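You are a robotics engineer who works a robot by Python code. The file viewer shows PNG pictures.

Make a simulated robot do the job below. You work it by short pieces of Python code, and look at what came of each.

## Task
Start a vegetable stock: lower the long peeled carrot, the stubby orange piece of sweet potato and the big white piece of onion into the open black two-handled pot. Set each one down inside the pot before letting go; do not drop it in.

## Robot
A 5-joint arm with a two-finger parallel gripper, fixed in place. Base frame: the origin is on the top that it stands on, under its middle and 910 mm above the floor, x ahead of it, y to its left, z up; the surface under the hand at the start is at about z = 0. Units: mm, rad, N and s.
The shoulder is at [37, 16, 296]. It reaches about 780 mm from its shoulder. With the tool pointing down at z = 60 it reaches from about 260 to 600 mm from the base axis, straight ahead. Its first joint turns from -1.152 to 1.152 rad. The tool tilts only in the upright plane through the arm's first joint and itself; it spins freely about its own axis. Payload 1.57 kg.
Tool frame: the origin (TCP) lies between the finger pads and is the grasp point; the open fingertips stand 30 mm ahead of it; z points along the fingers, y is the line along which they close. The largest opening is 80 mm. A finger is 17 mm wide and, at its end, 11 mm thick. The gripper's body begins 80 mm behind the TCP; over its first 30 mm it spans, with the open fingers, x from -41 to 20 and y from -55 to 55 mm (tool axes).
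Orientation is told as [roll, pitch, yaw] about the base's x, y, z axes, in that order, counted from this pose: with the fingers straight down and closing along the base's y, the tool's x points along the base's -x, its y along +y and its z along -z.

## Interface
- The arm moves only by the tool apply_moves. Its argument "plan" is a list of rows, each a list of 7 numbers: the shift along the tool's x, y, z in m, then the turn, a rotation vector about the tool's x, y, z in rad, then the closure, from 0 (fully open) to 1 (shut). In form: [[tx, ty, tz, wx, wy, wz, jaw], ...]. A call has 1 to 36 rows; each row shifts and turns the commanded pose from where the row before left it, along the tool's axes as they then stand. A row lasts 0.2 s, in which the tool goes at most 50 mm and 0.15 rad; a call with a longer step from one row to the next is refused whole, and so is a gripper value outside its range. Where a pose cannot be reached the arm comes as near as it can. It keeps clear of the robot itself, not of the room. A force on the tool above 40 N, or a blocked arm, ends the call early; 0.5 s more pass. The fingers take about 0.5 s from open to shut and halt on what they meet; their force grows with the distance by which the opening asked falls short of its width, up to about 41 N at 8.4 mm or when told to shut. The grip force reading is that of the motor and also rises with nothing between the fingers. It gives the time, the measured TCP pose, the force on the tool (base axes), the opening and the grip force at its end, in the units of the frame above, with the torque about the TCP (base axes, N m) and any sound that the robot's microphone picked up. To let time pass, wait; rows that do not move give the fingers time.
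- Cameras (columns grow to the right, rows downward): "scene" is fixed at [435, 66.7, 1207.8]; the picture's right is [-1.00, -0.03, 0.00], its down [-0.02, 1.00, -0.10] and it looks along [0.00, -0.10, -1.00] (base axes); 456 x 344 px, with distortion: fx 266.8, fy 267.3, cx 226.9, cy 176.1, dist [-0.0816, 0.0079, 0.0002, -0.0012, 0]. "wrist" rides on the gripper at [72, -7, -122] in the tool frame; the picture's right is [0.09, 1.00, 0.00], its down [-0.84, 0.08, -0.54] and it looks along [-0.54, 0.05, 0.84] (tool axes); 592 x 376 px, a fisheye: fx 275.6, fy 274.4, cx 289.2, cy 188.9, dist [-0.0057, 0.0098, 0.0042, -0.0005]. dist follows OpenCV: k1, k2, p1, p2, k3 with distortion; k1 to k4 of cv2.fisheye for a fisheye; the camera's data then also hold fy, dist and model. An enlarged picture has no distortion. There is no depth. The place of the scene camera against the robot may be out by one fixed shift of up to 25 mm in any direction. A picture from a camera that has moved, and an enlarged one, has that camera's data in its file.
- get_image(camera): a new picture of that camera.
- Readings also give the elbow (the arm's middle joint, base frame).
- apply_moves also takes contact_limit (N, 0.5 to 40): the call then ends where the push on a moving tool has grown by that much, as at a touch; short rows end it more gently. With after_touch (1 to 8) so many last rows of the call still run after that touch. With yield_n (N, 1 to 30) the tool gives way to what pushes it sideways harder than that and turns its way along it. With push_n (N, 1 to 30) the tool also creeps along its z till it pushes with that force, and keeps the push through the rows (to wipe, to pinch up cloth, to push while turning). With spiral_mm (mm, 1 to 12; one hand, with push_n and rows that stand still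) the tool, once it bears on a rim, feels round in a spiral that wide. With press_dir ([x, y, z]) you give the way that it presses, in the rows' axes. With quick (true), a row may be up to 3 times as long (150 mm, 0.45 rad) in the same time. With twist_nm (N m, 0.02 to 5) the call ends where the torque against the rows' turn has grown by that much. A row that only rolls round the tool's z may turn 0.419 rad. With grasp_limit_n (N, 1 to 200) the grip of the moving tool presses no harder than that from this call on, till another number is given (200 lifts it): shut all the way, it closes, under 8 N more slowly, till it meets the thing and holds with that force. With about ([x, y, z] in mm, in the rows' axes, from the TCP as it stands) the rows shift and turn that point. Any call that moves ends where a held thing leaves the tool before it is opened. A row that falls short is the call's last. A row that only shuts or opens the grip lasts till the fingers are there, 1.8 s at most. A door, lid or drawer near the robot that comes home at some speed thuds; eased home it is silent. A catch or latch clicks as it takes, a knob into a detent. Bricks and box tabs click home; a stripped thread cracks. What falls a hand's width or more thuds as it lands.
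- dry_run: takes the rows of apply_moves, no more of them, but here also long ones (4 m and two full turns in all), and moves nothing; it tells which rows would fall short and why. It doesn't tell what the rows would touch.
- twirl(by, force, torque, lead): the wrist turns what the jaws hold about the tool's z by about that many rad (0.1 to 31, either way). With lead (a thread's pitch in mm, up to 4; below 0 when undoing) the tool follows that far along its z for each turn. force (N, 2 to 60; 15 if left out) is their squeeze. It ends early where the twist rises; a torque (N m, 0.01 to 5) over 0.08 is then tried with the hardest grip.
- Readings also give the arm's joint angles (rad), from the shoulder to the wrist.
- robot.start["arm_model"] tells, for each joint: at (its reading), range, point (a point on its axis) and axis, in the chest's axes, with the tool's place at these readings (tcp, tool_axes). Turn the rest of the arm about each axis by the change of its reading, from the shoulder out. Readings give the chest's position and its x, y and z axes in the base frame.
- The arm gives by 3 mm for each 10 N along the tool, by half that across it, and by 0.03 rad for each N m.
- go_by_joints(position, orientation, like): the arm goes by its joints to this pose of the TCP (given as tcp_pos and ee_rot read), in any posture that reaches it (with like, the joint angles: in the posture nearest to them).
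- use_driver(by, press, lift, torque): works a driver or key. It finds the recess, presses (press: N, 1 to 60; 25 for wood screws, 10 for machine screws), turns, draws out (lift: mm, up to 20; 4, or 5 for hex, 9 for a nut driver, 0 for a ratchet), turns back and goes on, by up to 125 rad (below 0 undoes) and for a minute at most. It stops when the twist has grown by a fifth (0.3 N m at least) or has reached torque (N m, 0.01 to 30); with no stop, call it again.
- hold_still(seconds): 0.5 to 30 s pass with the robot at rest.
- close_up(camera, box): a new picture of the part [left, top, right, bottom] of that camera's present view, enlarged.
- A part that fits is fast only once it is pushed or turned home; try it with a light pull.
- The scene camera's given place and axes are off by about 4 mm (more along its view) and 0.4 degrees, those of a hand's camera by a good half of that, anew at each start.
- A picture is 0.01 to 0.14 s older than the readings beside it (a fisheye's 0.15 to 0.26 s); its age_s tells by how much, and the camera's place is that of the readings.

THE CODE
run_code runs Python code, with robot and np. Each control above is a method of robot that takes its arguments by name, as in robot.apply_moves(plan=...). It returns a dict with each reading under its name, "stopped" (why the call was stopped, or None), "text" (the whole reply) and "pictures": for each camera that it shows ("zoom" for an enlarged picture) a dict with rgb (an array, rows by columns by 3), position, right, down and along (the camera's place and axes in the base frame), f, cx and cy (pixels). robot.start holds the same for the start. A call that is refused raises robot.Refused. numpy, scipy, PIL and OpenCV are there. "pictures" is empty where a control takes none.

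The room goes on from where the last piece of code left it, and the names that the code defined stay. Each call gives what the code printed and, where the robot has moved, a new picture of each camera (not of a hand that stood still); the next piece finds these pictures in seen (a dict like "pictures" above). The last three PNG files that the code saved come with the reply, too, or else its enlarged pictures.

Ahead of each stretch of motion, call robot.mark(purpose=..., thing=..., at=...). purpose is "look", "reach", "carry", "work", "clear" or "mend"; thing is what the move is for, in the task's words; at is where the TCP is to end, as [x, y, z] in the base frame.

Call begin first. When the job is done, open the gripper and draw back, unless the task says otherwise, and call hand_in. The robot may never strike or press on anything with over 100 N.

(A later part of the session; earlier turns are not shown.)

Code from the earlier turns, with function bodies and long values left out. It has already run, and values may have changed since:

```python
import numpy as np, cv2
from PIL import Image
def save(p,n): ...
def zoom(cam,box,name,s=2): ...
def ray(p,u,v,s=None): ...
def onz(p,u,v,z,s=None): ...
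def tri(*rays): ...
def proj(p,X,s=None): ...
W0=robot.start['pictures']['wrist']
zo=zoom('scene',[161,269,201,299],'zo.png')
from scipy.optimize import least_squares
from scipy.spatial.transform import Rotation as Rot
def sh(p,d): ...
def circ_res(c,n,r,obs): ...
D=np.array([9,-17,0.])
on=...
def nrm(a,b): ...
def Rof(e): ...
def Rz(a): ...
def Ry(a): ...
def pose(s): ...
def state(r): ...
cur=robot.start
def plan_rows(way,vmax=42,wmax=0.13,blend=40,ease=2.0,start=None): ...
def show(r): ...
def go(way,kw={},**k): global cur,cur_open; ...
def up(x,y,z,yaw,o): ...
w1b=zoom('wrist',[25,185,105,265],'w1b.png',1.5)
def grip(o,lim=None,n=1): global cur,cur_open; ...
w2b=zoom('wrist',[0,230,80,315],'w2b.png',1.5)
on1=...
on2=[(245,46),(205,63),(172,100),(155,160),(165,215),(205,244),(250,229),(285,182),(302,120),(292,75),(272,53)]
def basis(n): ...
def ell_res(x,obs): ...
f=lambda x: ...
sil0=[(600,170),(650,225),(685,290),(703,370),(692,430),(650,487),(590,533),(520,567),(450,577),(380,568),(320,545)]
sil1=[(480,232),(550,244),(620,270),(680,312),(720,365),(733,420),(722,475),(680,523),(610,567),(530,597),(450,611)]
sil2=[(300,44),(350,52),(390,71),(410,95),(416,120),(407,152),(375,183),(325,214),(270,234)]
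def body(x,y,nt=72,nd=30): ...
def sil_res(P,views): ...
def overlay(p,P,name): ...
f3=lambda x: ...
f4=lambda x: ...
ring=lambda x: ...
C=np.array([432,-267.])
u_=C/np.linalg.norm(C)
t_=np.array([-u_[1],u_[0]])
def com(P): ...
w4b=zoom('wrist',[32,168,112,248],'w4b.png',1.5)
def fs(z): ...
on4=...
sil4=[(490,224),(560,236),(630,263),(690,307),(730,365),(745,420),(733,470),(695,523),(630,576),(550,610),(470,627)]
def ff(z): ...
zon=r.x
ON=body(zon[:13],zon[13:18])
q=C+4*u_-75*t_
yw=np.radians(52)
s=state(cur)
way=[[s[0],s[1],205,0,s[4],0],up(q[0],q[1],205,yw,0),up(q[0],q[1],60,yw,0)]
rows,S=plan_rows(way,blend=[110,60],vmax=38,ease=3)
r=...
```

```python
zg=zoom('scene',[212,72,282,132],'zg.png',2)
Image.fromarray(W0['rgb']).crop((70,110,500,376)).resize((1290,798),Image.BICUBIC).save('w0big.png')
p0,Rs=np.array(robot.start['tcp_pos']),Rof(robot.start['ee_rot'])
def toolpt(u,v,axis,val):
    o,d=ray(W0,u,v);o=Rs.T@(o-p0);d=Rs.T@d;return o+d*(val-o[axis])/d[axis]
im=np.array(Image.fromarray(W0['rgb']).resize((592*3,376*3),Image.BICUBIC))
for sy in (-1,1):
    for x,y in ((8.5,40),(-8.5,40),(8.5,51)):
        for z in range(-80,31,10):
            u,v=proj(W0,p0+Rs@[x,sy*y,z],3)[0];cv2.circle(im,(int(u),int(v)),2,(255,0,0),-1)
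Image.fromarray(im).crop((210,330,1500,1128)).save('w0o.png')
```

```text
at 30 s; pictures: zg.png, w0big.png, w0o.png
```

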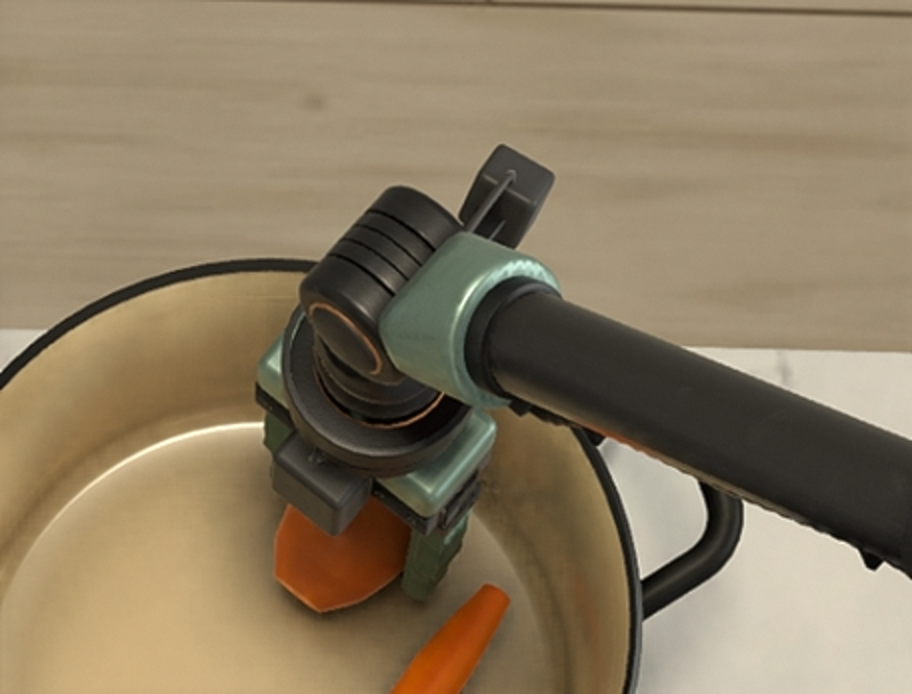

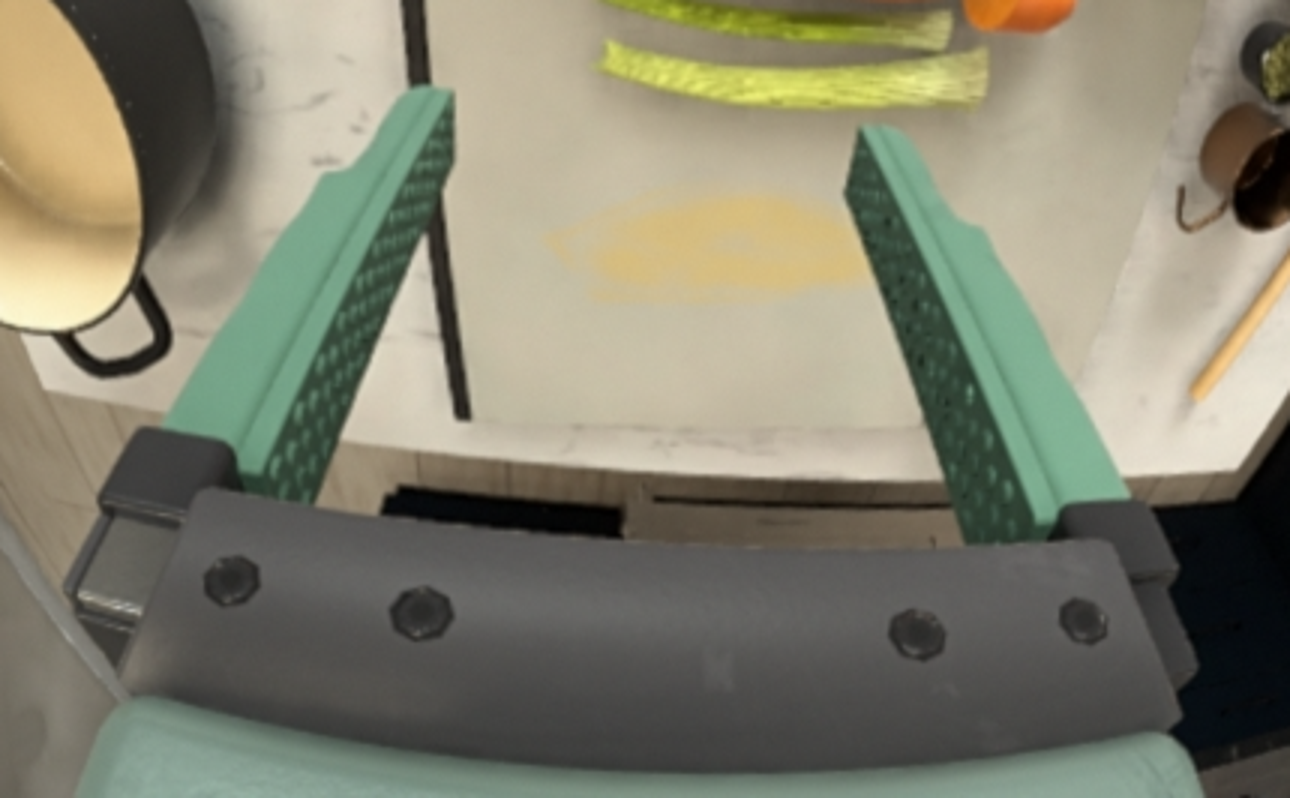

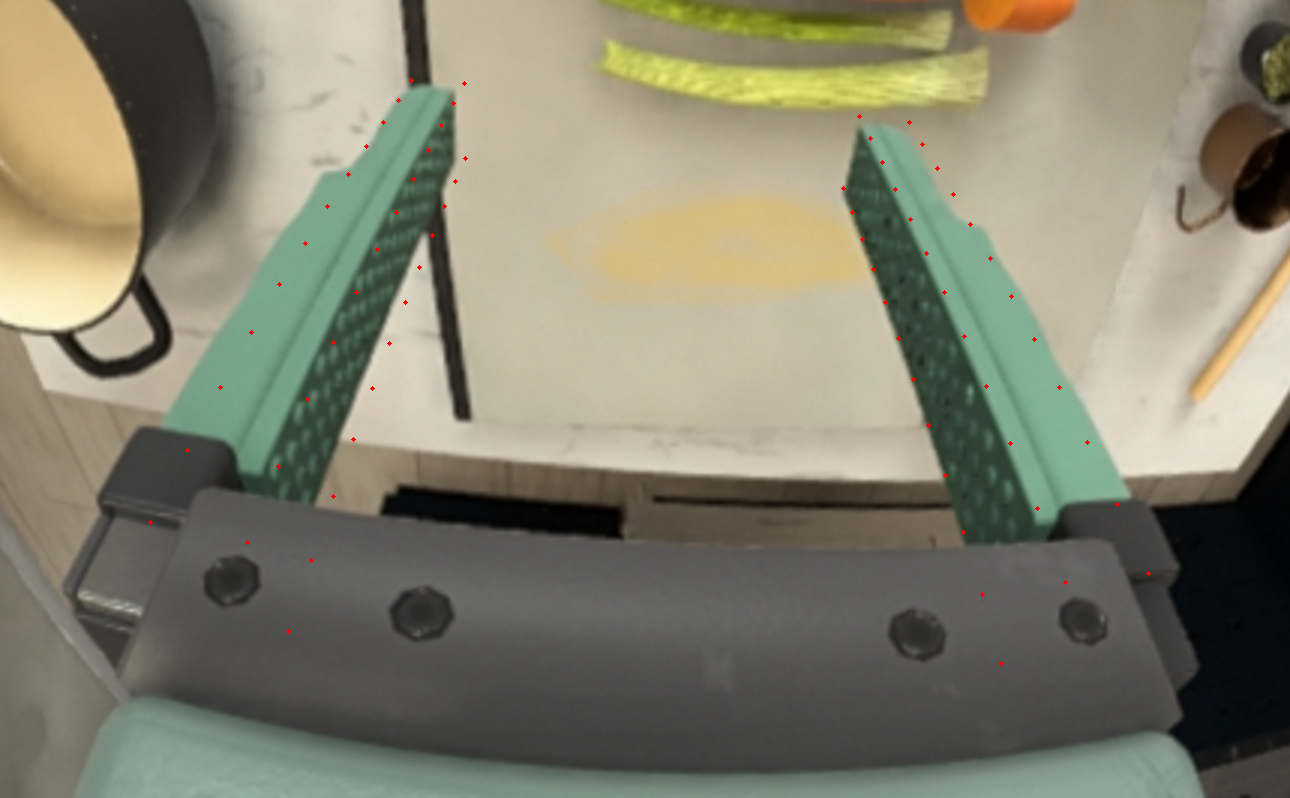

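```python
ONd=body(zon[:13],zon[13:18],120,50);cF=zon[:3];nF=nrm(*zon[3:5])
face=np.concatenate([cF+(ONd[:120]-cF)*k for k in np.linspace(0,1,25)]);ONd=np.r_[ONd,face]
G=com(ON)[0]
def hand_pts(w):
    P=[]
    for sy in (-1,1):
        for x in (-8.5,8.5):
            P+=[[x,sy*w/2,30],[x,sy*(w/2+10),30],[x,sy*(w/2+14),-10],[x*1.3,sy*(w/2+16),-70],[x*1.3,sy*(w/2+16),-92]]
        for x in (-20,20): P+=[[x,sy*47,-80],[x,sy*47,-125]]
        P+=[[-43,sy*19,-80],[-43,sy*19,-125]]
    for a in np.linspace(0,2*np.pi,24,endpoint=False):
        P+=[[44*np.cos(a),44*np.sin(a),-125],[44*np.cos(a),44*np.sin(a),-155],[42*np.cos(a),42*np.sin(a),-215]]
    return np.array(P,float)
res=[]
for thd in (55,60,65,70,75):
  for sd in (20,25,30,35,40,45):
    for ex in (0,4,8,12):
        st=[*G,np.radians(thd),np.radians(sd-180),0];_,R=pose(st)
        L=(ONd-G)@R  # tool axes: +x camera side (up), +y face side
        tipz=14
        m=(abs(L[:,0]-ex)<=8.5)&(L[:,2]<=tipz)
        lo,hi=L[m,1].min(),L[m,1].max();p1=L[m][L[m,1].argmax()];p2=L[m][L[m,1].argmin()]
        w=min(80,hi-lo+12);ey=lo-5+w/2
        tcp=G+R@[ex,ey,tipz-30];H=tcp+hand_pts(w)@R.T
        print(thd,sd,ex,'w %.0f'%(hi-lo),'mis %.0f'%np.degrees(np.arccos(nF@R[:,1])),'n',(nF@R),'clr tip %.0f body %.0f'%(H[hand_pts(w)[:,2]>-20,2].min()-6,H[hand_pts(w)[:,2]<-20,2].min()-6),p1.round(0),p2.round(0)) if H[:,2].min()>7 and ex in(0,4,8) and thd>=60 else None
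```

```text
60 20 0 w 67 mis 33 n [ 0.29  0.84 -0.45] clr tip 3 body 39 [-6. 32. 14.] [  2. -35. -13.]
60 20 4 w 66 mis 33 n [ 0.29  0.84 -0.45] clr tip 6 body 42 [-3. 31. 14.] [  2. -35. -13.]
60 20 8 w 64 mis 33 n [ 0.29  0.84 -0.45] clr tip 9 body 45 [-0. 29. 12.] [  2. -35. -13.]
60 25 4 w 65 mis 30 n [ 0.22  0.86 -0.45] clr tip 3 body 41 [-3. 30. 14.] [  2. -35. -13.]
60 25 8 w 64 mis 30 n [ 0.22  0.86 -0.45] clr tip 6 body 44 [ 0. 29. 13.] [  2. -35. -13.]
60 30 8 w 64 mis 28 n [ 0.14  0.88 -0.45] clr tip 2 body 44 [-0. 28. 14.] [  3. -35. -12.]
65 20 0 w 67 mis 31 n [ 0.33  0.86 -0.4 ] clr tip 3 body 29 [-8. 31. 13.] [  3. -35. -12.]
65 20 4 w 65 mis 31 n [ 0.33  0.86 -0.4 ] clr tip 6 body 32 [-4. 30. 13.] [  3. -35. -12.]
65 20 8 w 64 mis 31 n [ 0.33  0.86 -0.4 ] clr tip 10 body 36 [-0. 28. 13.] [  3. -35. -12.]
65 25 4 w 63 mis 28 n [ 0.25  0.88 -0.4 ] clr tip 3 body 32 [-4. 28. 13.] [  4. -35. -12.]
65 25 8 w 62 mis 28 n [ 0.25  0.88 -0.4 ] clr tip 6 body 35 [-0. 27. 13.] [  4. -35. -12.]
65 30 8 w 61 mis 26 n [ 0.17  0.9  -0.4 ] clr tip 3 body 35 [ 0. 27. 13.] [  3. -35. -12.]
70 20 0 w 65 mis 30 n [ 0.36  0.87 -0.35] clr tip 3 body 20 [-8. 30. 13.] [  5. -35. -12.]
70 20 4 w 63 mis 30 n [ 0.36  0.87 -0.35] clr tip 7 body 23 [-4. 28. 12.] [  5. -35. -12.]
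70 20 8 w 62 mis 30 n [ 0.36  0.87 -0.35] clr tip 10 body 26 [ 0. 27. 13.] [  5. -35. -12.]
70 25 4 w 61 mis 27 n [ 0.28  0.89 -0.35] clr tip 3 body 22 [-4. 27. 12.] [  4. -34. -12.]
70 25 8 w 61 mis 27 n [ 0.28  0.89 -0.35] clr tip 7 body 26 [-0. 27. 14.] [  4. -34. -12.]
70 30 8 w 59 mis 24 n [ 0.2   0.92 -0.35] clr tip 3 body 25 [ 0. 25. 13.] [  4. -34. -12.]
75 20 0 w 63 mis 29 n [ 0.38  0.88 -0.29] clr tip 4 body 10 [-8. 29. 12.] [  5. -34. -11.]
75 20 4 w 62 mis 29 n [ 0.38  0.88 -0.29] clr tip 7 body 14 [-4. 28. 14.] [  5. -34. -11.]
75 20 8 w 60 mis 29 n [ 0.38  0.88 -0.29] clr tip 11 body 17 [-0. 26. 12.] [  5. -34. -11.]
75 25 4 w 60 mis 25 n [ 0.31  0.91 -0.29] clr tip 4 body 13 [-4. 26. 13.] [  5. -34. -12.]
75 25 8 w 59 mis 25 n [ 0.31  0.91 -0.29] clr tip 7 body 17 [-0. 25. 14.] [  5. -34. -12.]
75 30 8 w 58 mis 22 n [ 0.23  0.93 -0.29] clr tip 4 body 16 [-0. 24. 12.] [  5. -34. -11.]
at 30 s; pictures: none, as the robot has not moved
```

```python
import time
aF,bF=basis(nF)
def make_sdf(z):
    c=z[:3];n=nrm(z[3],z[4]);a,b=basis(n);d0,T,ka,kb,pw=z[13:18];H=T-d0;k=1/np.sqrt(1-(d0/H)**2)
    E=k*np.array([[z[5]+z[6],z[7]],[z[7],z[5]-z[6]]]);Ei=np.linalg.inv(E)
    M=np.vstack([Ei@np.array([a+ka*n,b+kb*n]),-n/H]);O=c+d0*(-n+ka*a+kb*b)
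    return c,n,M,O
def sim(tcp,R,w0,mu,z=None,F=20,mub=0.6,shift=np.zeros(3)):
    z=zon if z is None else z
    c,n,M,O=make_sdf(z);G0=com(body(z[:13],z[13:18]))[0];c=c-G0;O=O-G0;Mi=np.linalg.inv(M);rim=body(z[:13],z[13:18])[:72]-G0
    gx,gz=np.meshgrid(np.linspace(-8.5,8.5,5),np.arange(-30,30.1,3));gx=gx.ravel();gz=gz.ravel();N=len(gx)
    sg=np.r_[np.ones(N),-np.ones(N)];base=np.stack([np.r_[gx,gx],0*sg,np.r_[gz,gz]],1)@R.T;ydir=np.outer(sg,R[:,1])
    m=0.2e-3;I=m*560;x=G0+shift;Q=np.eye(3);v=np.zeros(3);om=np.zeros(3);w=w0;dt=2e-4;kk=3.;ft=np.zeros((2*N,3));fb=np.zeros(3);lift=0;started=False;log=None
    for it in range(6000):
        t=it*dt;vl=120 if t>0.85 else 0;lift+=vl*dt
        P=tcp+[0,0,lift]+base+ydir*w/2;rr=P-x;L=rr@Q
        e=(L-O)@M.T;en=np.linalg.norm(e,axis=1);g=(e/en[:,None])@M;gn=np.linalg.norm(g,axis=1);d1=(en-1)/gn;d2=(L-c)@n
        d=np.maximum(d1,d2);idx=np.nonzero(d<0)[0];Ft=np.array([0,0,-m*9810]);Tq=np.zeros(3);sq=0
        if it==0: wd=-60
        ft[d>=0]=0
        if len(idx):
            started=True
            nn=np.where((d1[idx]>d2[idx])[:,None],g[idx]/gn[idx,None],n)@Q.T;fn=-kk*d[idx]
            vr=ydir[idx]*wd/2+[0,0,vl]-v-np.cross(om,rr[idx]);f=ft[idx]+kk*vr*dt;f-=nn*(f*nn).sum(1)[:,None]
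            f*=np.minimum(1,mu*fn/(np.linalg.norm(f,axis=1)+1e-9))[:,None];ft[idx]=f;f=f-nn*fn[:,None]
            Ft=Ft+f.sum(0);Tq+=np.cross(rr[idx],f).sum(0);sq=-(f*ydir[idx]).sum()/2
        wd=float(np.clip(-(F-sq)*8,-60,20));w+=wd*dt
        if not started: continue
        dl=-Q[2];h=Mi.T@dl;s=O+Mi@h/np.linalg.norm(h)
        if (s-c)@n>0: s=rim[(rim@dl).argmax()]
        s=Q@s;pen=5.4+shift[2]-(x[2]+s[2])
        if pen>0:
            fn=20*pen;fb-=20*(v+np.cross(om,s))*dt;fb[2]=0;fb*=min(1,mub*fn/(np.linalg.norm(fb)+1e-9));f=fb+[0,0,fn];Ft=Ft+f;Tq+=np.cross(s,f)
        else: fb[:]=0
        v+=(Ft/m-60*v)*dt;om+=(Tq/I-60*om)*dt;x=x+v*dt;Q=cv2.Rodrigues(om*dt)[0]@Q
    return 'w %.1f'%w,'rise %.0f/%.0f'%(x[2]-G0[2],lift),'n',(Q@n)@R,'G',((x-tcp-[0,0,lift])@R).round(0)
def cand(thd,sd,ex,tipz,gap=5):
    st=[*G,np.radians(thd),np.radians(sd-180),0];_,R=pose(st);L=(ONd-G)@R
    m=(abs(L[:,0]-ex)<=8.5)&(L[:,2]<=tipz);lo,hi=L[m,1].min(),L[m,1].max();w=min(80,hi-lo+2*gap+2);ey=lo-gap+w/2
    tcp=G+R@[ex,ey,tipz-30];H=tcp+hand_pts(w)@R.T
    return tcp,R,w,H[:,2].min()-6
t0=time.time()
for cnd in ((70,27,8,14),(70,25,8,24),(70,20,4,18)):
    tcp,R,w,cl=cand(*cnd);print(cnd,tcp,'w %.0f clr %.1f'%(w,cl))
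    for mu in (0.4,0.8,1.3): print('  ',mu,*sim(tcp,R,w,mu))
print(time.time()-t0)
```

```text
(70, 27, 8, 14) [610.48 410.67  48.24] w 72 clr 5.2
   0.4 w 47.6 rise 38/42 n [ 0.16  0.99 -0.01] G [-11.   6.  23.]
   0.8 w 46.3 rise 32/42 n [ 0.08  1.   -0.04] G [-17.   6.  25.]
   1.3 w 54.9 rise 42/42 n [ 0.24  0.93 -0.29] G [-8.  5. 17.]
(70, 25, 8, 24) [619.8  414.3   45.86] w 76 clr 3.2
   0.4 w 48.0 rise 40/42 n [0.18 0.98 0.01] G [-11.   6.  11.]
   0.8 w 45.7 rise 30/42 n [0.14 0.99 0.  ] G [-19.   6.  17.]
   1.3 w 54.9 rise 41/42 n [ 0.23  0.94 -0.24] G [-9.  5. 10.]
(70, 20, 4, 18) [615.07 409.08  44.64] w 77 clr 5.3
   0.4 w 47.9 rise 35/42 n [0.16 0.99 0.  ] G [-11.   6.  18.]
   0.8 w 36.6 rise 4/42 n [ 0.18  0.98 -0.04] G [-40.   0.  28.]
   1.3 w 39.0 rise 4/42 n [ 0.11  0.99 -0.11] G [-40.  -1.  28.]
11.475651979446411
at 30 s; pictures: none, as the robot has not moved
```

```python
import inspect
src='''
def sim(tcp,R,w0,mu,z=None,F=20,mub=0.6,shift=np.zeros(3)):
    z=zon if z is None else z
    c,n,M,O=make_sdf(z);G0=com(body(z[:13],z[13:18]))[0];c=c-G0;O=O-G0;Mi=np.linalg.inv(M);rim=body(z[:13],z[13:18])[:72]-G0
    gx,gz=np.meshgrid(np.linspace(-8.5,8.5,5),np.arange(-30,30.1,3));gx=gx.ravel();gz=gz.ravel();N=len(gx)
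    sg=np.r_[np.ones(N),-np.ones(N)];base=np.stack([np.r_[gx,gx],0*sg,np.r_[gz,gz]],1)@R.T;ydir=np.outer(sg,R[:,1])
    m=0.2e-3;I=m*560;x=G0+shift;Q=np.eye(3);v=np.zeros(3);om=np.zeros(3);w=w0;dt=2e-4;kk=3.;ft=np.zeros((2*N,3));fb=np.zeros(3);lift=0;started=False;wd=-60
    for it in range(6000):
        t=it*dt;vl=120 if t>0.85 else 0;lift+=vl*dt
        P=tcp+[0,0,lift]+base+ydir*w/2;rr=P-x;L=rr@Q
        e=(L-O)@M.T;en=np.linalg.norm(e,axis=1);g=(e/en[:,None])@M;gn=np.linalg.norm(g,axis=1);d1=(en-1)/gn;d2=(L-c)@n
        d=np.maximum(d1,d2);idx=np.nonzero(d<0)[0];Ft=np.array([0,0,-m*9810]);Tq=np.zeros(3);sq=0
        ft[d>=0]=0
        if len(idx):
            started=True
            nn=np.where((d1[idx]>d2[idx])[:,None],g[idx]/gn[idx,None],n)@Q.T
            vr=ydir[idx]*wd/2+[0,0,vl]-v-np.cross(om,rr[idx]);vn=(vr*nn).sum(1);cd=min(0.02,0.3/len(idx));fn=np.maximum(0,-kk*d[idx]-cd*vn)
            f=ft[idx]+kk*vr*dt;f-=nn*(f*nn).sum(1)[:,None]
            f*=np.minimum(1,mu*fn/(np.linalg.norm(f,axis=1)+1e-9))[:,None];ft[idx]=f
            f=f+cd*(vr-nn*vn[:,None]);f*=np.minimum(1,mu*fn/(np.linalg.norm(f,axis=1)+1e-9))[:,None];f=f-nn*fn[:,None]
            Ft=Ft+f.sum(0);Tq+=np.cross(rr[idx],f).sum(0);sq=-(f*ydir[idx]).sum()/2
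        wd+=0.1*(float(np.clip(-(F-sq)*6,-60,20))-wd);w+=wd*dt
        if not started: continue
        dl=-Q[2];h=Mi.T@dl;s=O+Mi@h/np.linalg.norm(h)
        if (s-c)@n>0: s=rim[(rim@dl).argmax()]
        s=Q@s;pen=5.4+shift[2]-(x[2]+s[2])
        if pen>0:
            vs=v+np.cross(om,s);fn=max(0,20*pen-.08*vs[2]);vs[2]=0;fb-=20*vs*dt;fb*=min(1,mub*fn/(np.linalg.norm(fb)+1e-9));f=fb-.05*vs;f*=min(1,mub*fn/(np.linalg.norm(f)+1e-9));f=f+[0,0,fn];Ft=Ft+f;Tq+=np.cross(s,f)
        else: fb[:]=0
        v+=(Ft/m-30*v)*dt;om+=(Tq/I-30*om)*dt;x=x+v*dt;Q=cv2.Rodrigues(om*dt)[0]@Q
    return 'w %.1f'%w,'rise %.0f/%.0f'%(x[2]-G0[2]-shift[2],lift),'n',(Q@n)@R,'G',((x-tcp-[0,0,lift])@R).round(0)
'''
exec(src)
t0=time.time()
for cnd in ((70,27,6,18,3),(70,20,2,18,3),(70,33,10,18,3),(74,28,6,18,3),(62,25,5,20,3),(70,14,-2,20,3)):
    tcp,R,w,cl=cand(*cnd);print(cnd,tcp,'w %.0f clr %.1f'%(w,cl))
    for mu in (0.3,0.7,1.0,1.4): print('  ',mu,*sim(tcp,R,w,mu))
print(time.time()-t0)
```

```text
(70, 27, 6, 18, 3) [614.37 410.84  45.72] w 70 clr 3.1
   0.3 w 47.7 rise 38/42 n [ 0.1   0.99 -0.  ] G [-11.   6.  17.]
   0.7 w 47.6 rise 36/42 n [ 0.13  0.99 -0.01] G [-11.   6.  21.]
   1.0 w 45.9 rise 29/42 n [ 0.08  1.   -0.03] G [-18.   5.  23.]
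   1.4 w 56.0 rise 42/42 n [ 0.25  0.93 -0.27] G [-6.  5. 14.]
(70, 20, 2, 18, 3) [615.22 407.78  43.04] w 74 clr 4.2
   0.3 w 47.6 rise 34/42 n [ 0.1   0.99 -0.  ] G [-11.   5.  17.]
   0.7 w 47.5 rise 30/42 n [ 0.2   0.98 -0.  ] G [-13.   6.  21.]
   1.0 w 38.5 rise 4/42 n [ 0.15  0.98 -0.1 ] G [-39.   0.  27.]
   1.4 w 39.6 rise 4/42 n [ 0.12  0.99 -0.12] G [-38.   0.  28.]
(70, 33, 10, 18, 3) [613.33 413.96  48.06] w 68 clr 2.5
   0.3 w 47.6 rise 40/42 n [ 0.12  0.99 -0.  ] G [-11.   6.  18.]
   0.7 w 47.2 rise 38/42 n [ 0.05  1.   -0.02] G [-13.   5.  21.]
   1.0 w 52.5 rise 42/42 n [ 0.14  0.96 -0.23] G [-11.   5.  16.]
   1.4 w 54.3 rise 42/42 n [ 0.15  0.95 -0.27] G [-10.   5.  14.]
(74, 28, 6, 18, 3) [613.54 410.93  44.71] w 68 clr 3.3
   0.3 w 47.7 rise 38/42 n [ 0.1  1.  -0. ] G [-11.   6.  17.]
   0.7 w 47.7 rise 37/42 n [ 0.11  0.99 -0.  ] G [-11.   6.  19.]
   1.0 w 46.7 rise 32/42 n [ 0.05  1.   -0.02] G [-16.   5.  21.]
   1.4 w 54.8 rise 42/42 n [ 0.25  0.94 -0.24] G [-6.  5. 14.]
(62, 25, 5, 20, 3) [617.95 410.8   45.98] w 75 clr 1.3
   0.3 w 47.7 rise 38/42 n [0.1  0.99 0.  ] G [-9.  5. 15.]
   0.7 w 47.4 rise 33/42 n [ 0.16  0.99 -0.01] G [-12.   6.  22.]
   1.0 w 42.2 rise 17/42 n [ 0.07  1.   -0.03] G [-27.   4.  29.]
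   1.4 w 44.1 rise 19/42 n [ 0.01  1.   -0.07] G [-25.   4.  28.]
(70, 14, -2, 20, 3) [617.73 405.42  39.37] w 79 clr 4.1
   0.3 w 47.9 rise 35/42 n [0.07 1.   0.  ] G [-7.  5. 11.]
   0.7 w 39.5 rise 5/42 n [ 0.21  0.98 -0.06] G [-35.   3.  23.]
   1.0 w 43.5 rise 4/42 n [ 0.25  0.96 -0.1 ] G [-35.   2.  25.]
   1.4 w 45.2 rise 4/42 n [ 0.24  0.96 -0.12] G [-35.   2.  25.]
32.61896085739136
at 30 s; pictures: none, as the robot has not moved
```

```python
def cand2(thd,sd,tipz,gap=3,clr=3):
    for ex in np.arange(0,30,0.5):
        o=cand(thd,sd,ex,tipz,gap)
        if o[3]>=clr: return o+(ex,)
t0=time.time()
for cnd in ((70,38,18),(70,44,18),(74,38,18),(74,44,18),(74,44,12),(74,44,24),(74,50,18),(77,44,18)):
    tcp,R,w,cl,ex=cand2(*cnd);H=tcp+hand_pts(w)@R.T;print(cnd,tcp,'w %.0f clr %.1f ex %.1f body %.0f'%(w,cl,ex,H[hand_pts(w)[:,2]<-20,2].min()-6))
    for mu in (0.3,0.7,1.0,1.4): print('  ',mu,*sim(tcp,R,w,mu))
print(time.time()-t0)
```

```text
(70, 38, 18) [612.31 417.57  51.16] w 68 clr 3.3 ex 15.0 body 30
   0.3 w 46.9 rise 42/42 n [ 0.1   0.99 -0.01] G [-15.   6.  18.]
   0.7 w 48.7 rise 41/42 n [ 0.04  0.99 -0.12] G [-15.   5.  18.]
   1.0 w 51.8 rise 42/42 n [ 0.07  0.97 -0.23] G [-15.   5.  15.]
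   1.4 w 52.3 rise 42/42 n [ 0.08  0.97 -0.24] G [-15.   5.  15.]
(70, 44, 18) [611.28 420.85  53.79] w 67 clr 3.2 ex 19.5 body 31
   0.3 w 46.2 rise 43/42 n [ 0.03  1.   -0.  ] G [-19.   5.  17.]
   0.7 w 48.3 rise 42/42 n [-0.03  0.99 -0.1 ] G [-19.   4.  19.]
   1.0 w 51.5 rise 42/42 n [-0.05  0.98 -0.21] G [-20.   3.  16.]
   1.4 w 52.4 rise 42/42 n [-0.03  0.97 -0.24] G [-20.   3.  15.]
(74, 38, 18) [611.5  416.35  49.18] w 66 clr 3.1 ex 13.5 body 21
   0.3 w 47.2 rise 42/42 n [ 0.1   1.   -0.01] G [-13.   6.  17.]
   0.7 w 49.1 rise 42/42 n [ 0.06  0.99 -0.13] G [-14.   5.  17.]
   1.0 w 51.4 rise 42/42 n [ 0.08  0.98 -0.2 ] G [-14.   5.  15.]
   1.4 w 51.8 rise 42/42 n [ 0.09  0.97 -0.22] G [-14.   5.  14.]
(74, 44, 18) [610.18 419.89  52.12] w 66 clr 3.4 ex 18.5 body 23
   0.3 w 46.6 rise 43/42 n [ 0.02  1.   -0.  ] G [-18.   5.  17.]
   0.7 w 48.5 rise 42/42 n [-0.02  0.99 -0.1 ] G [-19.   4.  17.]
   1.0 w 51.2 rise 42/42 n [-0.03  0.98 -0.19] G [-19.   4.  15.]
   1.4 w 51.8 rise 42/42 n [-0.02  0.98 -0.21] G [-19.   4.  14.]
(74, 44, 12) [605.24 415.58  51.25] w 64 clr 3.0 ex 16.0 body 22
   0.3 w 47.1 rise 42/42 n [ 0.03  1.   -0.02] G [-15.   5.  23.]
   0.7 w 50.0 rise 42/42 n [-0.02  0.98 -0.18] G [-16.   5.  21.]
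   1.0 w 51.4 rise 42/42 n [-0.01  0.97 -0.23] G [-16.   5.  20.]
   1.4 w 51.5 rise 42/42 n [-0.01  0.97 -0.23] G [-16.   5.  20.]
(74, 44, 24) [615.17 423.9   52.59] w 67 clr 3.3 ex 20.5 body 23
   0.3 w 45.8 rise 43/42 n [ 0.02  1.   -0.  ] G [-21.   5.  11.]
   0.7 w 46.3 rise 41/42 n [-0.01  1.   -0.02] G [-21.   4.  13.]
   1.0 w 49.5 rise 40/42 n [-0.1   0.99 -0.1 ] G [-22.   2.  13.]
   1.4 w 51.9 rise 42/42 n [-0.04  0.98 -0.19] G [-21.   3.   9.]
(74, 50, 18) [609.35 422.56  54.84] w 67 clr 3.2 ex 22.5 body 24
   0.3 w -1.4 rise -3/42 n [ 0.61  0.79 -0.02] G [-67. -18.  29.]
   0.7 w 44.3 rise 42/42 n [ 0.  1. -0.] G [-26.   3.  15.]
   1.0 w 51.9 rise 42/42 n [-0.14  0.98 -0.17] G [-23.   1.  16.]
   1.4 w 52.4 rise 42/42 n [-0.14  0.97 -0.19] G [-23.   1.  15.]
(77, 44, 18) [609.52 419.07  50.62] w 64 clr 3.3 ex 17.5 body 17
   0.3 w 46.8 rise 43/42 n [ 0.01  1.   -0.  ] G [-17.   5.  17.]
   0.7 w 48.7 rise 42/42 n [-0.02  0.99 -0.1 ] G [-18.   4.  17.]
   1.0 w 51.1 rise 42/42 n [-0.02  0.98 -0.18] G [-18.   4.  14.]
   1.4 w 51.4 rise 42/42 n [-0.01  0.98 -0.19] G [-18.   4.  14.]
48.079408168792725
at 30 s; pictures: none, as the robot has not moved
```

```python
tcp,Rg,w,cl,ex=cand2(74,38,18)
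TH,SPN=np.radians(74),np.radians(38-180)
_,Rg=pose([*tcp,TH,SPN,0])
pre=tcp-80*Rg[:,2]
s=state(cur)
mid=pre-25*Rg[:,2]+[0,-25,35]
way=[[s[0],s[1],200,0,s[4],70],[*mid,TH-0.05,SPN+0.15,70],[*pre,TH,SPN,70]]
rows,S=plan_rows(way,blend=[45,40],wmax=0.145)
for st in S:
    p,R=pose(st);H=p+np.r_[hand_pts(70),[[105,-25,-125],[105,15,-125],[105,0,-160]]]@R.T
    near=np.linalg.norm(H[:,:2]-C,axis=1)<185
    print(st.round(2),'low %.0f'%H[:,2].min(),'over pot %.0f'%(H[near,2].min() if near.any() else -1),'onion %.0f'%np.linalg.norm(H-G,axis=1).min())
print(len(rows),np.abs(np.linalg.norm(np.array(rows)[:,3:6],axis=1)).max(),robot.dry_run(plan=rows)['text'])
```

```text
[ 395.4  -333.8    47.7     0.      1.61    0.  ] low 18 over pot 18 onion 739
[ 395.4  -333.8    58.13    0.      1.61    4.79] low 28 over pot 28 onion 741
[ 395.4  -333.8    89.41    0.      1.61   19.17] low 59 over pot 59 onion 745
[ 395.4  -333.8   131.13    0.      1.61   38.34] low 101 over pot 101 onion 754
[ 395.84 -331.59  172.64    0.      1.6    57.56] low 142 over pot 142 onion 762
[ 401.27 -304.21  194.73    0.06    1.43   69.34] low 162 over pot 162 onion 734
[ 407.72 -271.74  191.93    0.12    1.24   70.  ] low 157 over pot 157 onion 697
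[ 414.27 -238.74  187.64    0.18    1.05   70.  ] low 151 over pot 151 onion 660
[ 420.9  -205.37  183.31    0.24    0.85   70.  ] low 145 over pot 145 onion 622
[ 427.56 -171.81  178.94    0.3     0.65   70.  ] low 140 over pot 140 onion 585
[ 434.21 -138.32  174.59    0.36    0.46   70.  ] low 137 over pot 137 onion 549
[ 440.8  -105.12  170.28    0.42    0.26   70.  ] low 135 over pot 143 onion 514
[447.29 -72.41 166.02   0.49   0.07  70.  ] low 134 over pot 137 onion 480
[453.65 -40.38 161.86   0.55  -0.12  70.  ] low 129 over pot 129 onion 447
[459.86  -9.1  157.79   0.6   -0.3   70.  ] low 121 over pot -1 onion 415
[465.91  21.4  153.83   0.66  -0.48  70.  ] low 113 over pot -1 onion 384
[471.81  51.11 149.97   0.72  -0.66  70.  ] low 105 over pot -1 onion 355
[477.56  80.07 146.2    0.77  -0.83  70.  ] low 98 over pot -1 onion 329
[483.17 108.34 142.53   0.82  -1.    70.  ] low 91 over pot -1 onion 304
[488.65 135.97 138.94   0.87  -1.16  70.  ] low 85 over pot -1 onion 281
[494.02 163.01 135.42   0.92  -1.32  70.  ] low 81 over pot -1 onion 260
[499.29 189.54 131.98   0.97  -1.47  70.  ] low 77 over pot -1 onion 240
[504.46 215.61 128.59   1.02  -1.63  70.  ] low 74 over pot -1 onion 219
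[509.55 241.25 125.25   1.07  -1.78  70.  ] low 71 over pot -1 onion 195
[514.57 266.53 121.97   1.12  -1.93  70.  ] low 68 over pot -1 onion 168
[519.52 291.47 118.73   1.16  -2.07  70.  ] low 67 over pot -1 onion 145
[525.23 316.85 113.41   1.21  -2.22  70.  ] low 64 over pot -1 onion 123
[534.43 345.07  98.87   1.25  -2.36  70.  ] low 54 over pot -1 onion 97
[544.5  366.41  78.48   1.28  -2.45  70.  ] low 36 over pot -1 onion 77
[547.94 373.07  71.24   1.29  -2.48  70.  ] low 30 over pot -1 onion 70
29 0.14402870233542076 every row is in reach
at 30 s; pictures: scene, wrist
```

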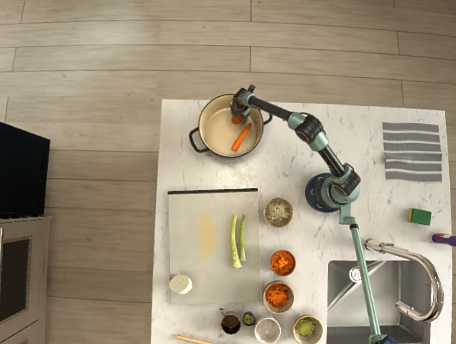

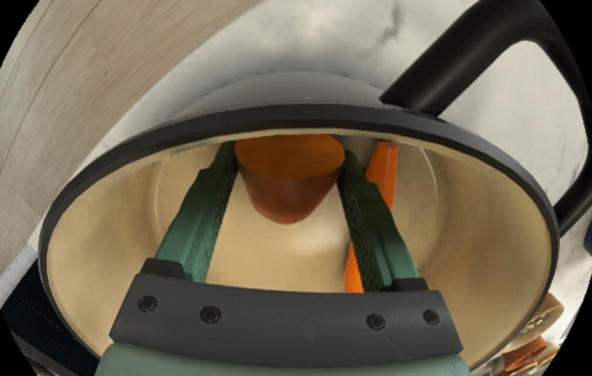

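```python
s=state(cur)
robot.mark(purpose='clear',thing='stubby orange piece of sweet potato',at=[float(s[0]),float(s[1]),200])
r=grip(72)
way=[[s[0],s[1],225,0,s[4],72],[*mid,TH-0.05,SPN+0.15,72],[*pre,TH,SPN,68]]
rows,S=plan_rows(way,blend=[65,40],wmax=0.145);print(len(rows),robot.dry_run(plan=rows)['text'])
robot.mark(purpose='reach',thing='big white piece of onion',at=[float(x) for x in tcp])
r=go(way,blend=[65,40],wmax=0.145)
```

```text
clock: 31.0
tcp_pos: [395.4, -333.8, 47.7]
ee_rot: [-0.004, -0.001, 0.907]
ft_force: [-0.3, 0.2, 0.8]
mean force: [0.0, -0.2, 0.47]
moment: [0.0, 0.01, -0.04]
width: 71.7
grasp_force: 0.0
joint angles: [0.702, 0.939, 0.0, 1.288, 0.0, 0.911, -1.607]
elbow: [199.0, -171.9, 428.2]
joints allow a turn about the tool's z of: [4.538, -1.396]
chest position: [0.0, -0.1, 296.9]
chest axes: [[1.0, 0.0, 0.0], [0.0, 1.0, 0.0], [0.0, 0.0, 1.0]]
30 every row is in reach
30 rows
clock: 37.5
tcp_pos: [549.8, 373.4, 72.7]
ee_rot: [1.136, 0.863, -1.312]
ft_force: [-0.3, 0.2, -0.4]
moment: [0.04, -0.02, 0.01]
width: 67.9
grasp_force: 0.0
joint angles: [-0.597, 1.141, 0.0, 1.471, 0.0, -0.766, 2.484]
elbow: [236.6, 157.6, 380.4]
joints allow a turn about the tool's z of: [0.524, -5.411]
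chest position: [0.0, -0.1, 296.9]
chest axes: [[1.0, 0.0, 0.0], [0.0, 1.0, 0.0], [0.0, 0.0, 1.0]]
at 37 s; pictures: scene, wrist
```

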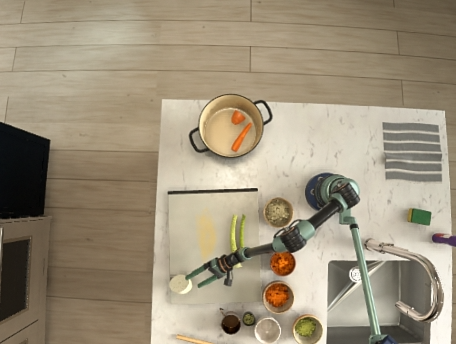

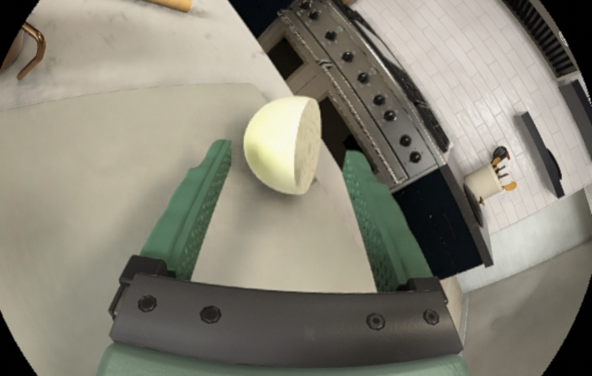

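```python
W6=seen['wrist'];c6=cur
w6=zoom('wrist',[200,70,375,245],'w6.png',1.5)
p,R=np.array(cur['tcp_pos']),Rof(cur['ee_rot'])
FP=np.array([p+R@[x,sy*34,z] for x in (-8.5,8.5) for sy in (-1,1) for z in range(-30,31,3)])
overlay(w6,np.r_[ON[:72],ON[::2],FP],'o6.png')
z6=zoom('scene',[160,250,230,303],'z6.png',2)
print(state(cur))
```

```text
[549.8  373.4   72.7    1.29  -2.48  68.  ]
at 37 s; pictures: w6.png, o6.png, z6.png
```

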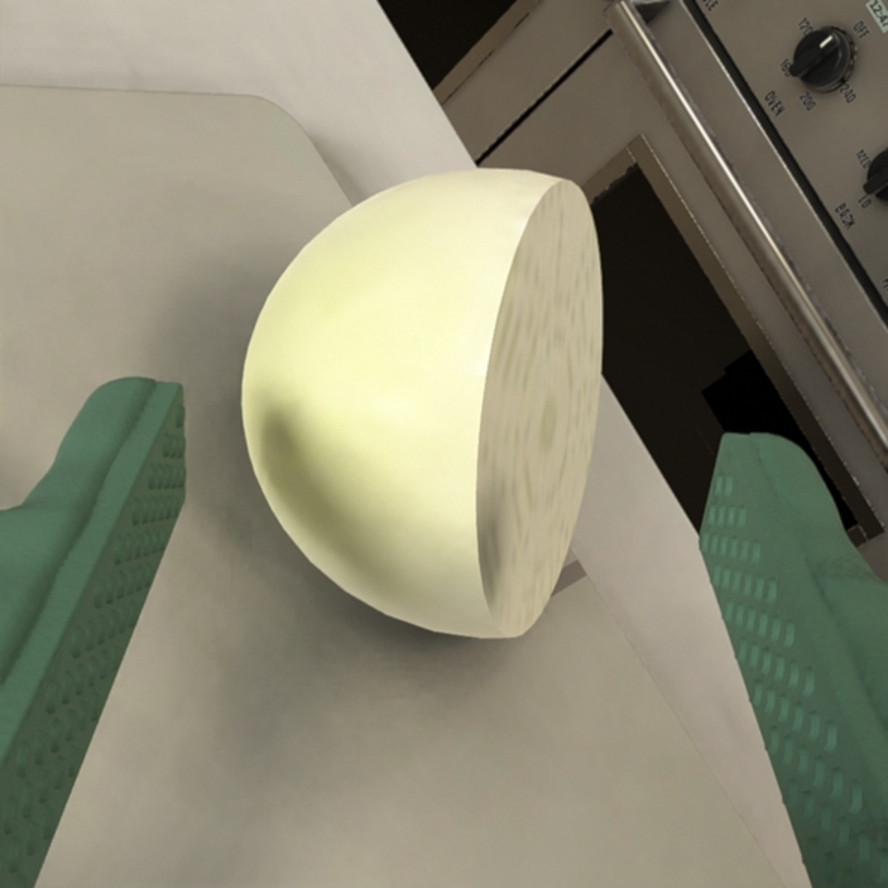

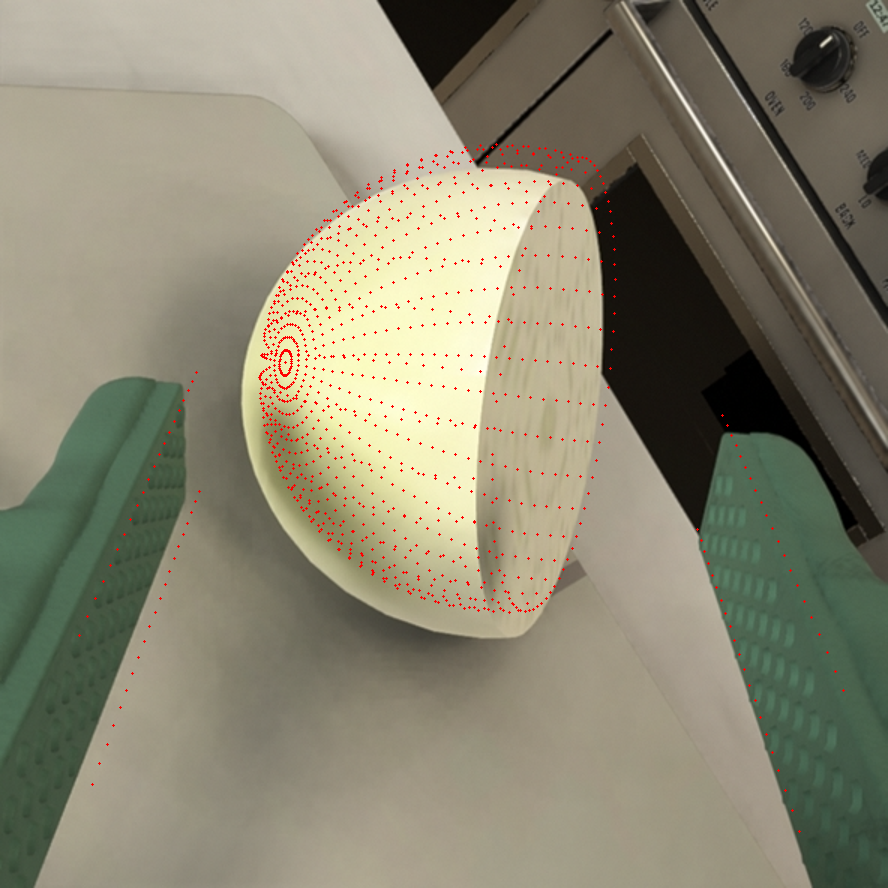

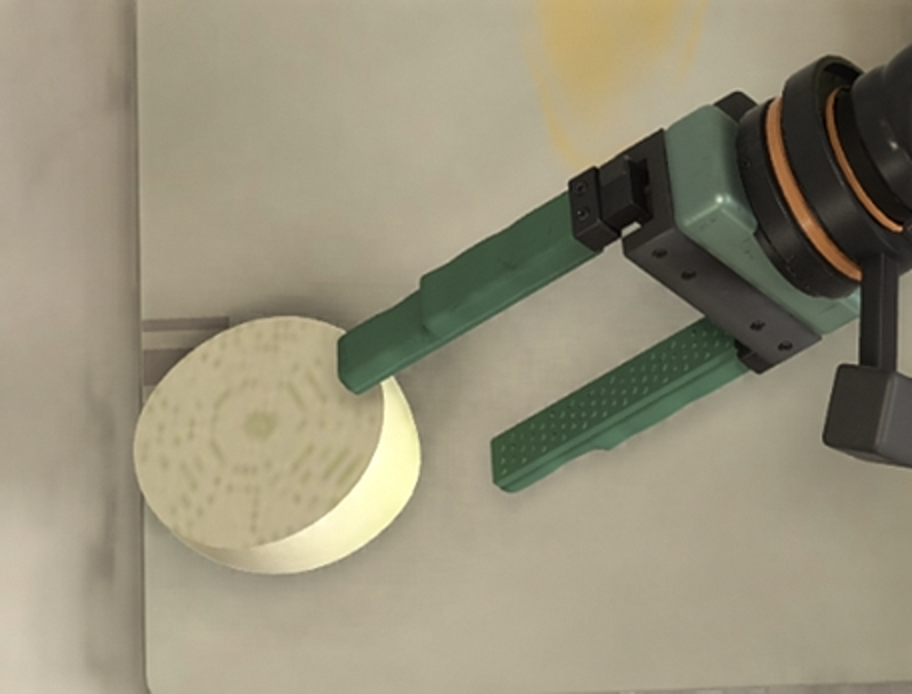

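```python
on6=[(567,179),(545,193),(520,235),(497,305),(482,400),(476,500),(481,580),(495,622),(515,637),(540,618),(570,555),(592,465),(603,340),(600,255),(587,197)]
sil6=[(530,171),(480,168),(430,175),(380,193),(330,222),(287,265),(257,325),(242,400),(249,460),(275,520),(320,570),(380,611),(440,632),(480,638)]
on7=[(290,316),(230,327),(175,363),(142,410),(134,450),(145,495),(180,535),(230,549),(290,534),(345,493),(378,445),(384,410)]
sil7=[(405,398),(421,450),(412,492),(380,533),(330,564),(280,574),(235,569)]
# tool frames of the wrist views, from the camera data
Rc_t=np.stack([Rs.T@np.array(W0[k]) for k in ('right','down','along')],1)
def adj(p,e,d=np.zeros(3)):
    Rc=np.stack([p[k] for k in ('right','down','along')],1);R2=Rc@Rot.from_rotvec(e[3:6]).as_matrix()
    return dict(p,position=np.array(p['position'])+Rc@e[:3]+d,right=R2[:,0],down=R2[:,1],along=R2[:,2])
p6,R6=np.array(c6['tcp_pos']),Rof(c6['ee_rot'])
def ptres(p,X,uv):
    o,d=ray(p,*uv);e1,e2=basis(d);return [(X-o)@e1,(X-o)@e2]
def fb(z):
    x=z[:13];y=z[13:18];e=z[18:24];hw=z[24];Ds=D+z[8:11];zb_=z[11]
    A,A2=sh(zo,Ds),sh(z6,Ds);B,Cc,E,F=adj(w1b,e,z[25:28]),adj(w2b,e,z[28:31]),adj(w4b,e,z[31:34]),adj(w6,e)
    P=body(x,y)
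    out=ell_res(x,[(A,on),(A2,on7),(B,on1),(Cc,on2),(E,on4)])+list(sil_res(P[:72],[(F,on6)]))*2+sil_res(P,[(A,sil0),(A2,sil7),(B,sil1),(Cc,sil2),(E,sil4),(F,sil6),(F,sil6)])
    for X,uv in (([8.5,-hw,30],(181,383)),([-8.5,-hw,30],(186,500)),([8.5,hw,30],(723,435)),([-8.5,hw,30],(700,542))): out+=ptres(F,p6+R6@X,uv)
    for X,uv in (([8.5,-hw,30],(494,480)),([-8.5,-hw,30],(492,441)),([8.5,hw,30],(357,394)),([-8.5,hw+9,30],(339,337))): out+=ptres(A2,p6+R6@X,uv)
    M=np.array([z[34],z[35],zb_])
    for cam,uv in ((A,(217,133)),(B,(285,188)),(E,(265,228)),(F,(584,573))): out+=ptres(cam,M,uv)
    return out+[y[2]*3,y[3]*3,(y[4]-2),(P[:,2].min()-zb_)/1,z[12]]+list(e[:3]/2.5*.6)+list(e[3:]/0.004*.6)+list(z[25:34]/2*.6)+list(z[8:11]/10*.6)
z0=np.r_[zon[:8],-3,1,-5,6,0,zon[13:18],np.zeros(6),34.5,np.zeros(9),687,379]
r=least_squares(fb,z0,x_scale=[1,1,1,.02,.02,1,1,1,1,1,1,1,1,1,1,.02,.02,.05,1,1,1,.003,.003,.003]+[1]*12);zb2=r.x
print(zb2,zb2[21:24]*1000,nrm(*zb2[3:5]),np.std(r.fun));print(r.fun[-47:])
ON2=body(zb2[:13],zb2[13:18]);print(ON2.min(0),ON2.max(0),com(ON2),G)
overlay(adj(w6,zb2[18:24]),np.r_[ON2[:72],ON2[::2],FP],'o6.png')
```

```text
[631.3  399.34  48.76   0.39  -0.88  41.82   1.49  -2.24  -5.27   2.26
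 -13.22   7.14  -0.     8.04  48.01  -0.24   0.13   1.96   1.    -1.18
   0.98   0.    -0.    -0.    34.9   -2.05   1.47   1.2   -1.78   1.16
   0.03  -0.18   0.83   0.03 680.65 376.81] [ 4.7  -1.3  -0.15] [ 0.28 -0.63  0.72] 0.45241598920529896
[-0.18 -0.19 -0.25 -0.51  0.44  0.55 -0.17 -0.21  0.66  0.98 -0.41 -0.86
  0.52  0.45 -0.05  0.41 -0.86  0.78  0.12 -0.65  0.07 -1.02  0.14 -0.42
 -0.73  0.38 -0.04 -1.5  -0.    0.24 -0.28  0.24  0.71 -0.2  -0.02 -0.61
  0.44  0.36 -0.53  0.35  0.01 -0.06  0.25  0.01 -0.32  0.14 -0.79]
[578.55 369.03   5.64] [673.86 443.62  76.9 ] (array([621.24, 410.77,  37.03]), np.float64(196.7269928075726)) [625.02 412.43  37.46]
at 37 s; pictures: o6.png
```

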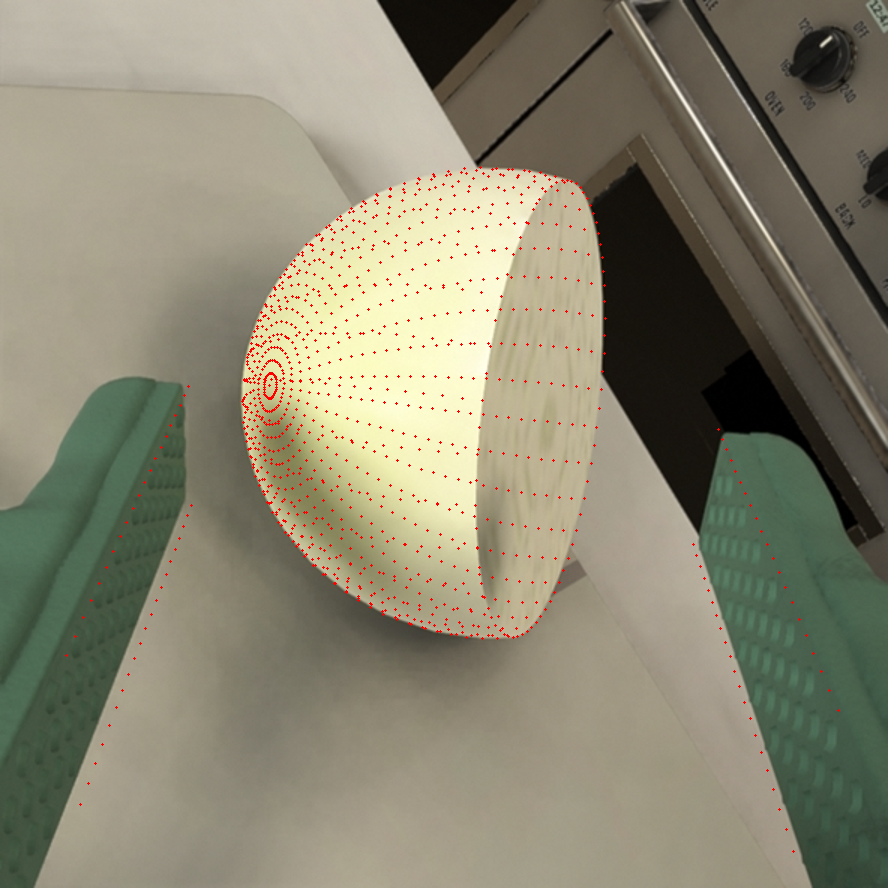

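```python
camoff=Rs.T@(np.array(W0['position'])-p0)
def tool_from_cam(W):
    R=np.stack([W[k] for k in ('right','down','along')],1)@Rc_t.T;return np.array(W['position'])-R@camoff,R
print(tool_from_cam(w6)[0],p6)
print(robot.get_image(camera='scene').keys())
zon_old=zon;zon=zb2.copy();ON=ON2;G=com(ON)[0]
ONd=body(zon[:13],zon[13:18],120,50);cF=zon[:3];nF=nrm(*zon[3:5])
ONd=np.r_[ONd,np.concatenate([cF+(ONd[:120]-cF)*k for k in np.linspace(0,1,25)])]
tcp,Rg,w,cl,ex=cand2(74,38,18,gap=3,clr=3.3)
tcp=tcp+Rg[:,1]*(68-w)/2;_,Rg=pose([*tcp,TH,SPN,0])
L=(ONd-tcp)@Rg;m=(abs(L[:,0])<=8.5)&(L[:,2]<=30);H=tcp+hand_pts(68)@Rg.T
print(tcp,w,ex,'span',L[m,1].min(),L[m,1].max(),'low',H[:,2].min(),(tcp-p6)@R6)
for sft in ([0,0,0],[0,0,-2],[-1,2,0],[2,0,-1]):
    for mu in (0.4,1.0): print(sft,mu,*sim(tcp,Rg,68,mu,shift=np.array(sft,float)))
rows,S=plan_rows([[*tcp,TH,SPN,68]],vmax=5,ease=0.5);print(len(rows),robot.dry_run(plan=rows)['text'])
```

```text
[549.57 373.24  72.7 ] [549.8 373.4  72.7]
dict_keys(['stopped', 'text', 'taken', 'pictures'])
[608.28 414.61  50.25] 65.27879247670015 14.5 span -31.06196165287385 26.81807238379453 low 9.500811405358284 [-0.89 -2.12 74.94]
[0, 0, 0] 0.4 w 46.5 rise 42/42 n [ 0.06  1.   -0.02] G [-15.   6.  18.]
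[0, 0, 0] 1.0 w 48.0 rise 42/42 n [ 0.1   0.99 -0.12] G [-16.   6.  17.]
[0, 0, -2] 0.4 w 46.3 rise 43/42 n [ 0.04  1.   -0.02] G [-16.   5.  18.]
[0, 0, -2] 1.0 w 46.9 rise 42/42 n [ 0.09  0.99 -0.09] G [-17.   6.  18.]
[-1, 2, 0] 0.4 w 46.7 rise 43/42 n [ 0.04  1.   -0.02] G [-13.   5.  18.]
[-1, 2, 0] 1.0 w 47.1 rise 43/42 n [ 0.1   0.99 -0.07] G [-14.   6.  19.]
[2, 0, -1] 0.4 w 46.3 rise 42/42 n [ 0.07  1.   -0.03] G [-16.   6.  20.]
[2, 0, -1] 1.0 w 48.1 rise 42/42 n [ 0.1   0.98 -0.14] G [-17.   6.  18.]
16 every row is in reach
at 37 s; pictures: scene, wrist
```

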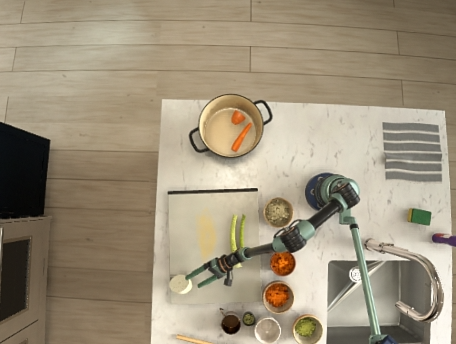

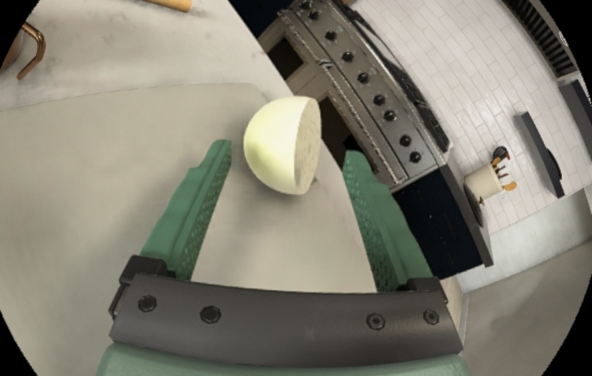

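```python
robot.mark(purpose='reach',thing='big white piece of onion',at=[float(x) for x in tcp])
r=go([[*tcp,TH,SPN,68]],vmax=5,ease=0.5,kw={'contact_limit':3})
print(state(cur),tcp)
```

```text
16 rows
clock: 41.2
tcp_pos: [608.3, 412.4, 50.6]
ee_rot: [1.135, 0.862, -1.315]
ft_force: [-0.4, 0.4, 0.5]
moment: [0.02, -0.01, 0.04]
width: 67.9
grasp_force: 0.0
joint angles: [-0.597, 1.435, 0.0, 0.925, 0.0, -0.51, 2.482]
elbow: [247.9, 167.8, 311.0]
joints allow a turn about the tool's z of: [0.524, -5.411]
chest position: [0.0, -0.1, 296.9]
chest axes: [[1.0, 0.0, 0.0], [0.0, 1.0, 0.0], [0.0, 0.0, 1.0]]
[608.3  412.4   50.6    1.29  -2.48  68.  ] [608.28 414.61  50.25]
at 41 s; pictures: scene, wrist
```

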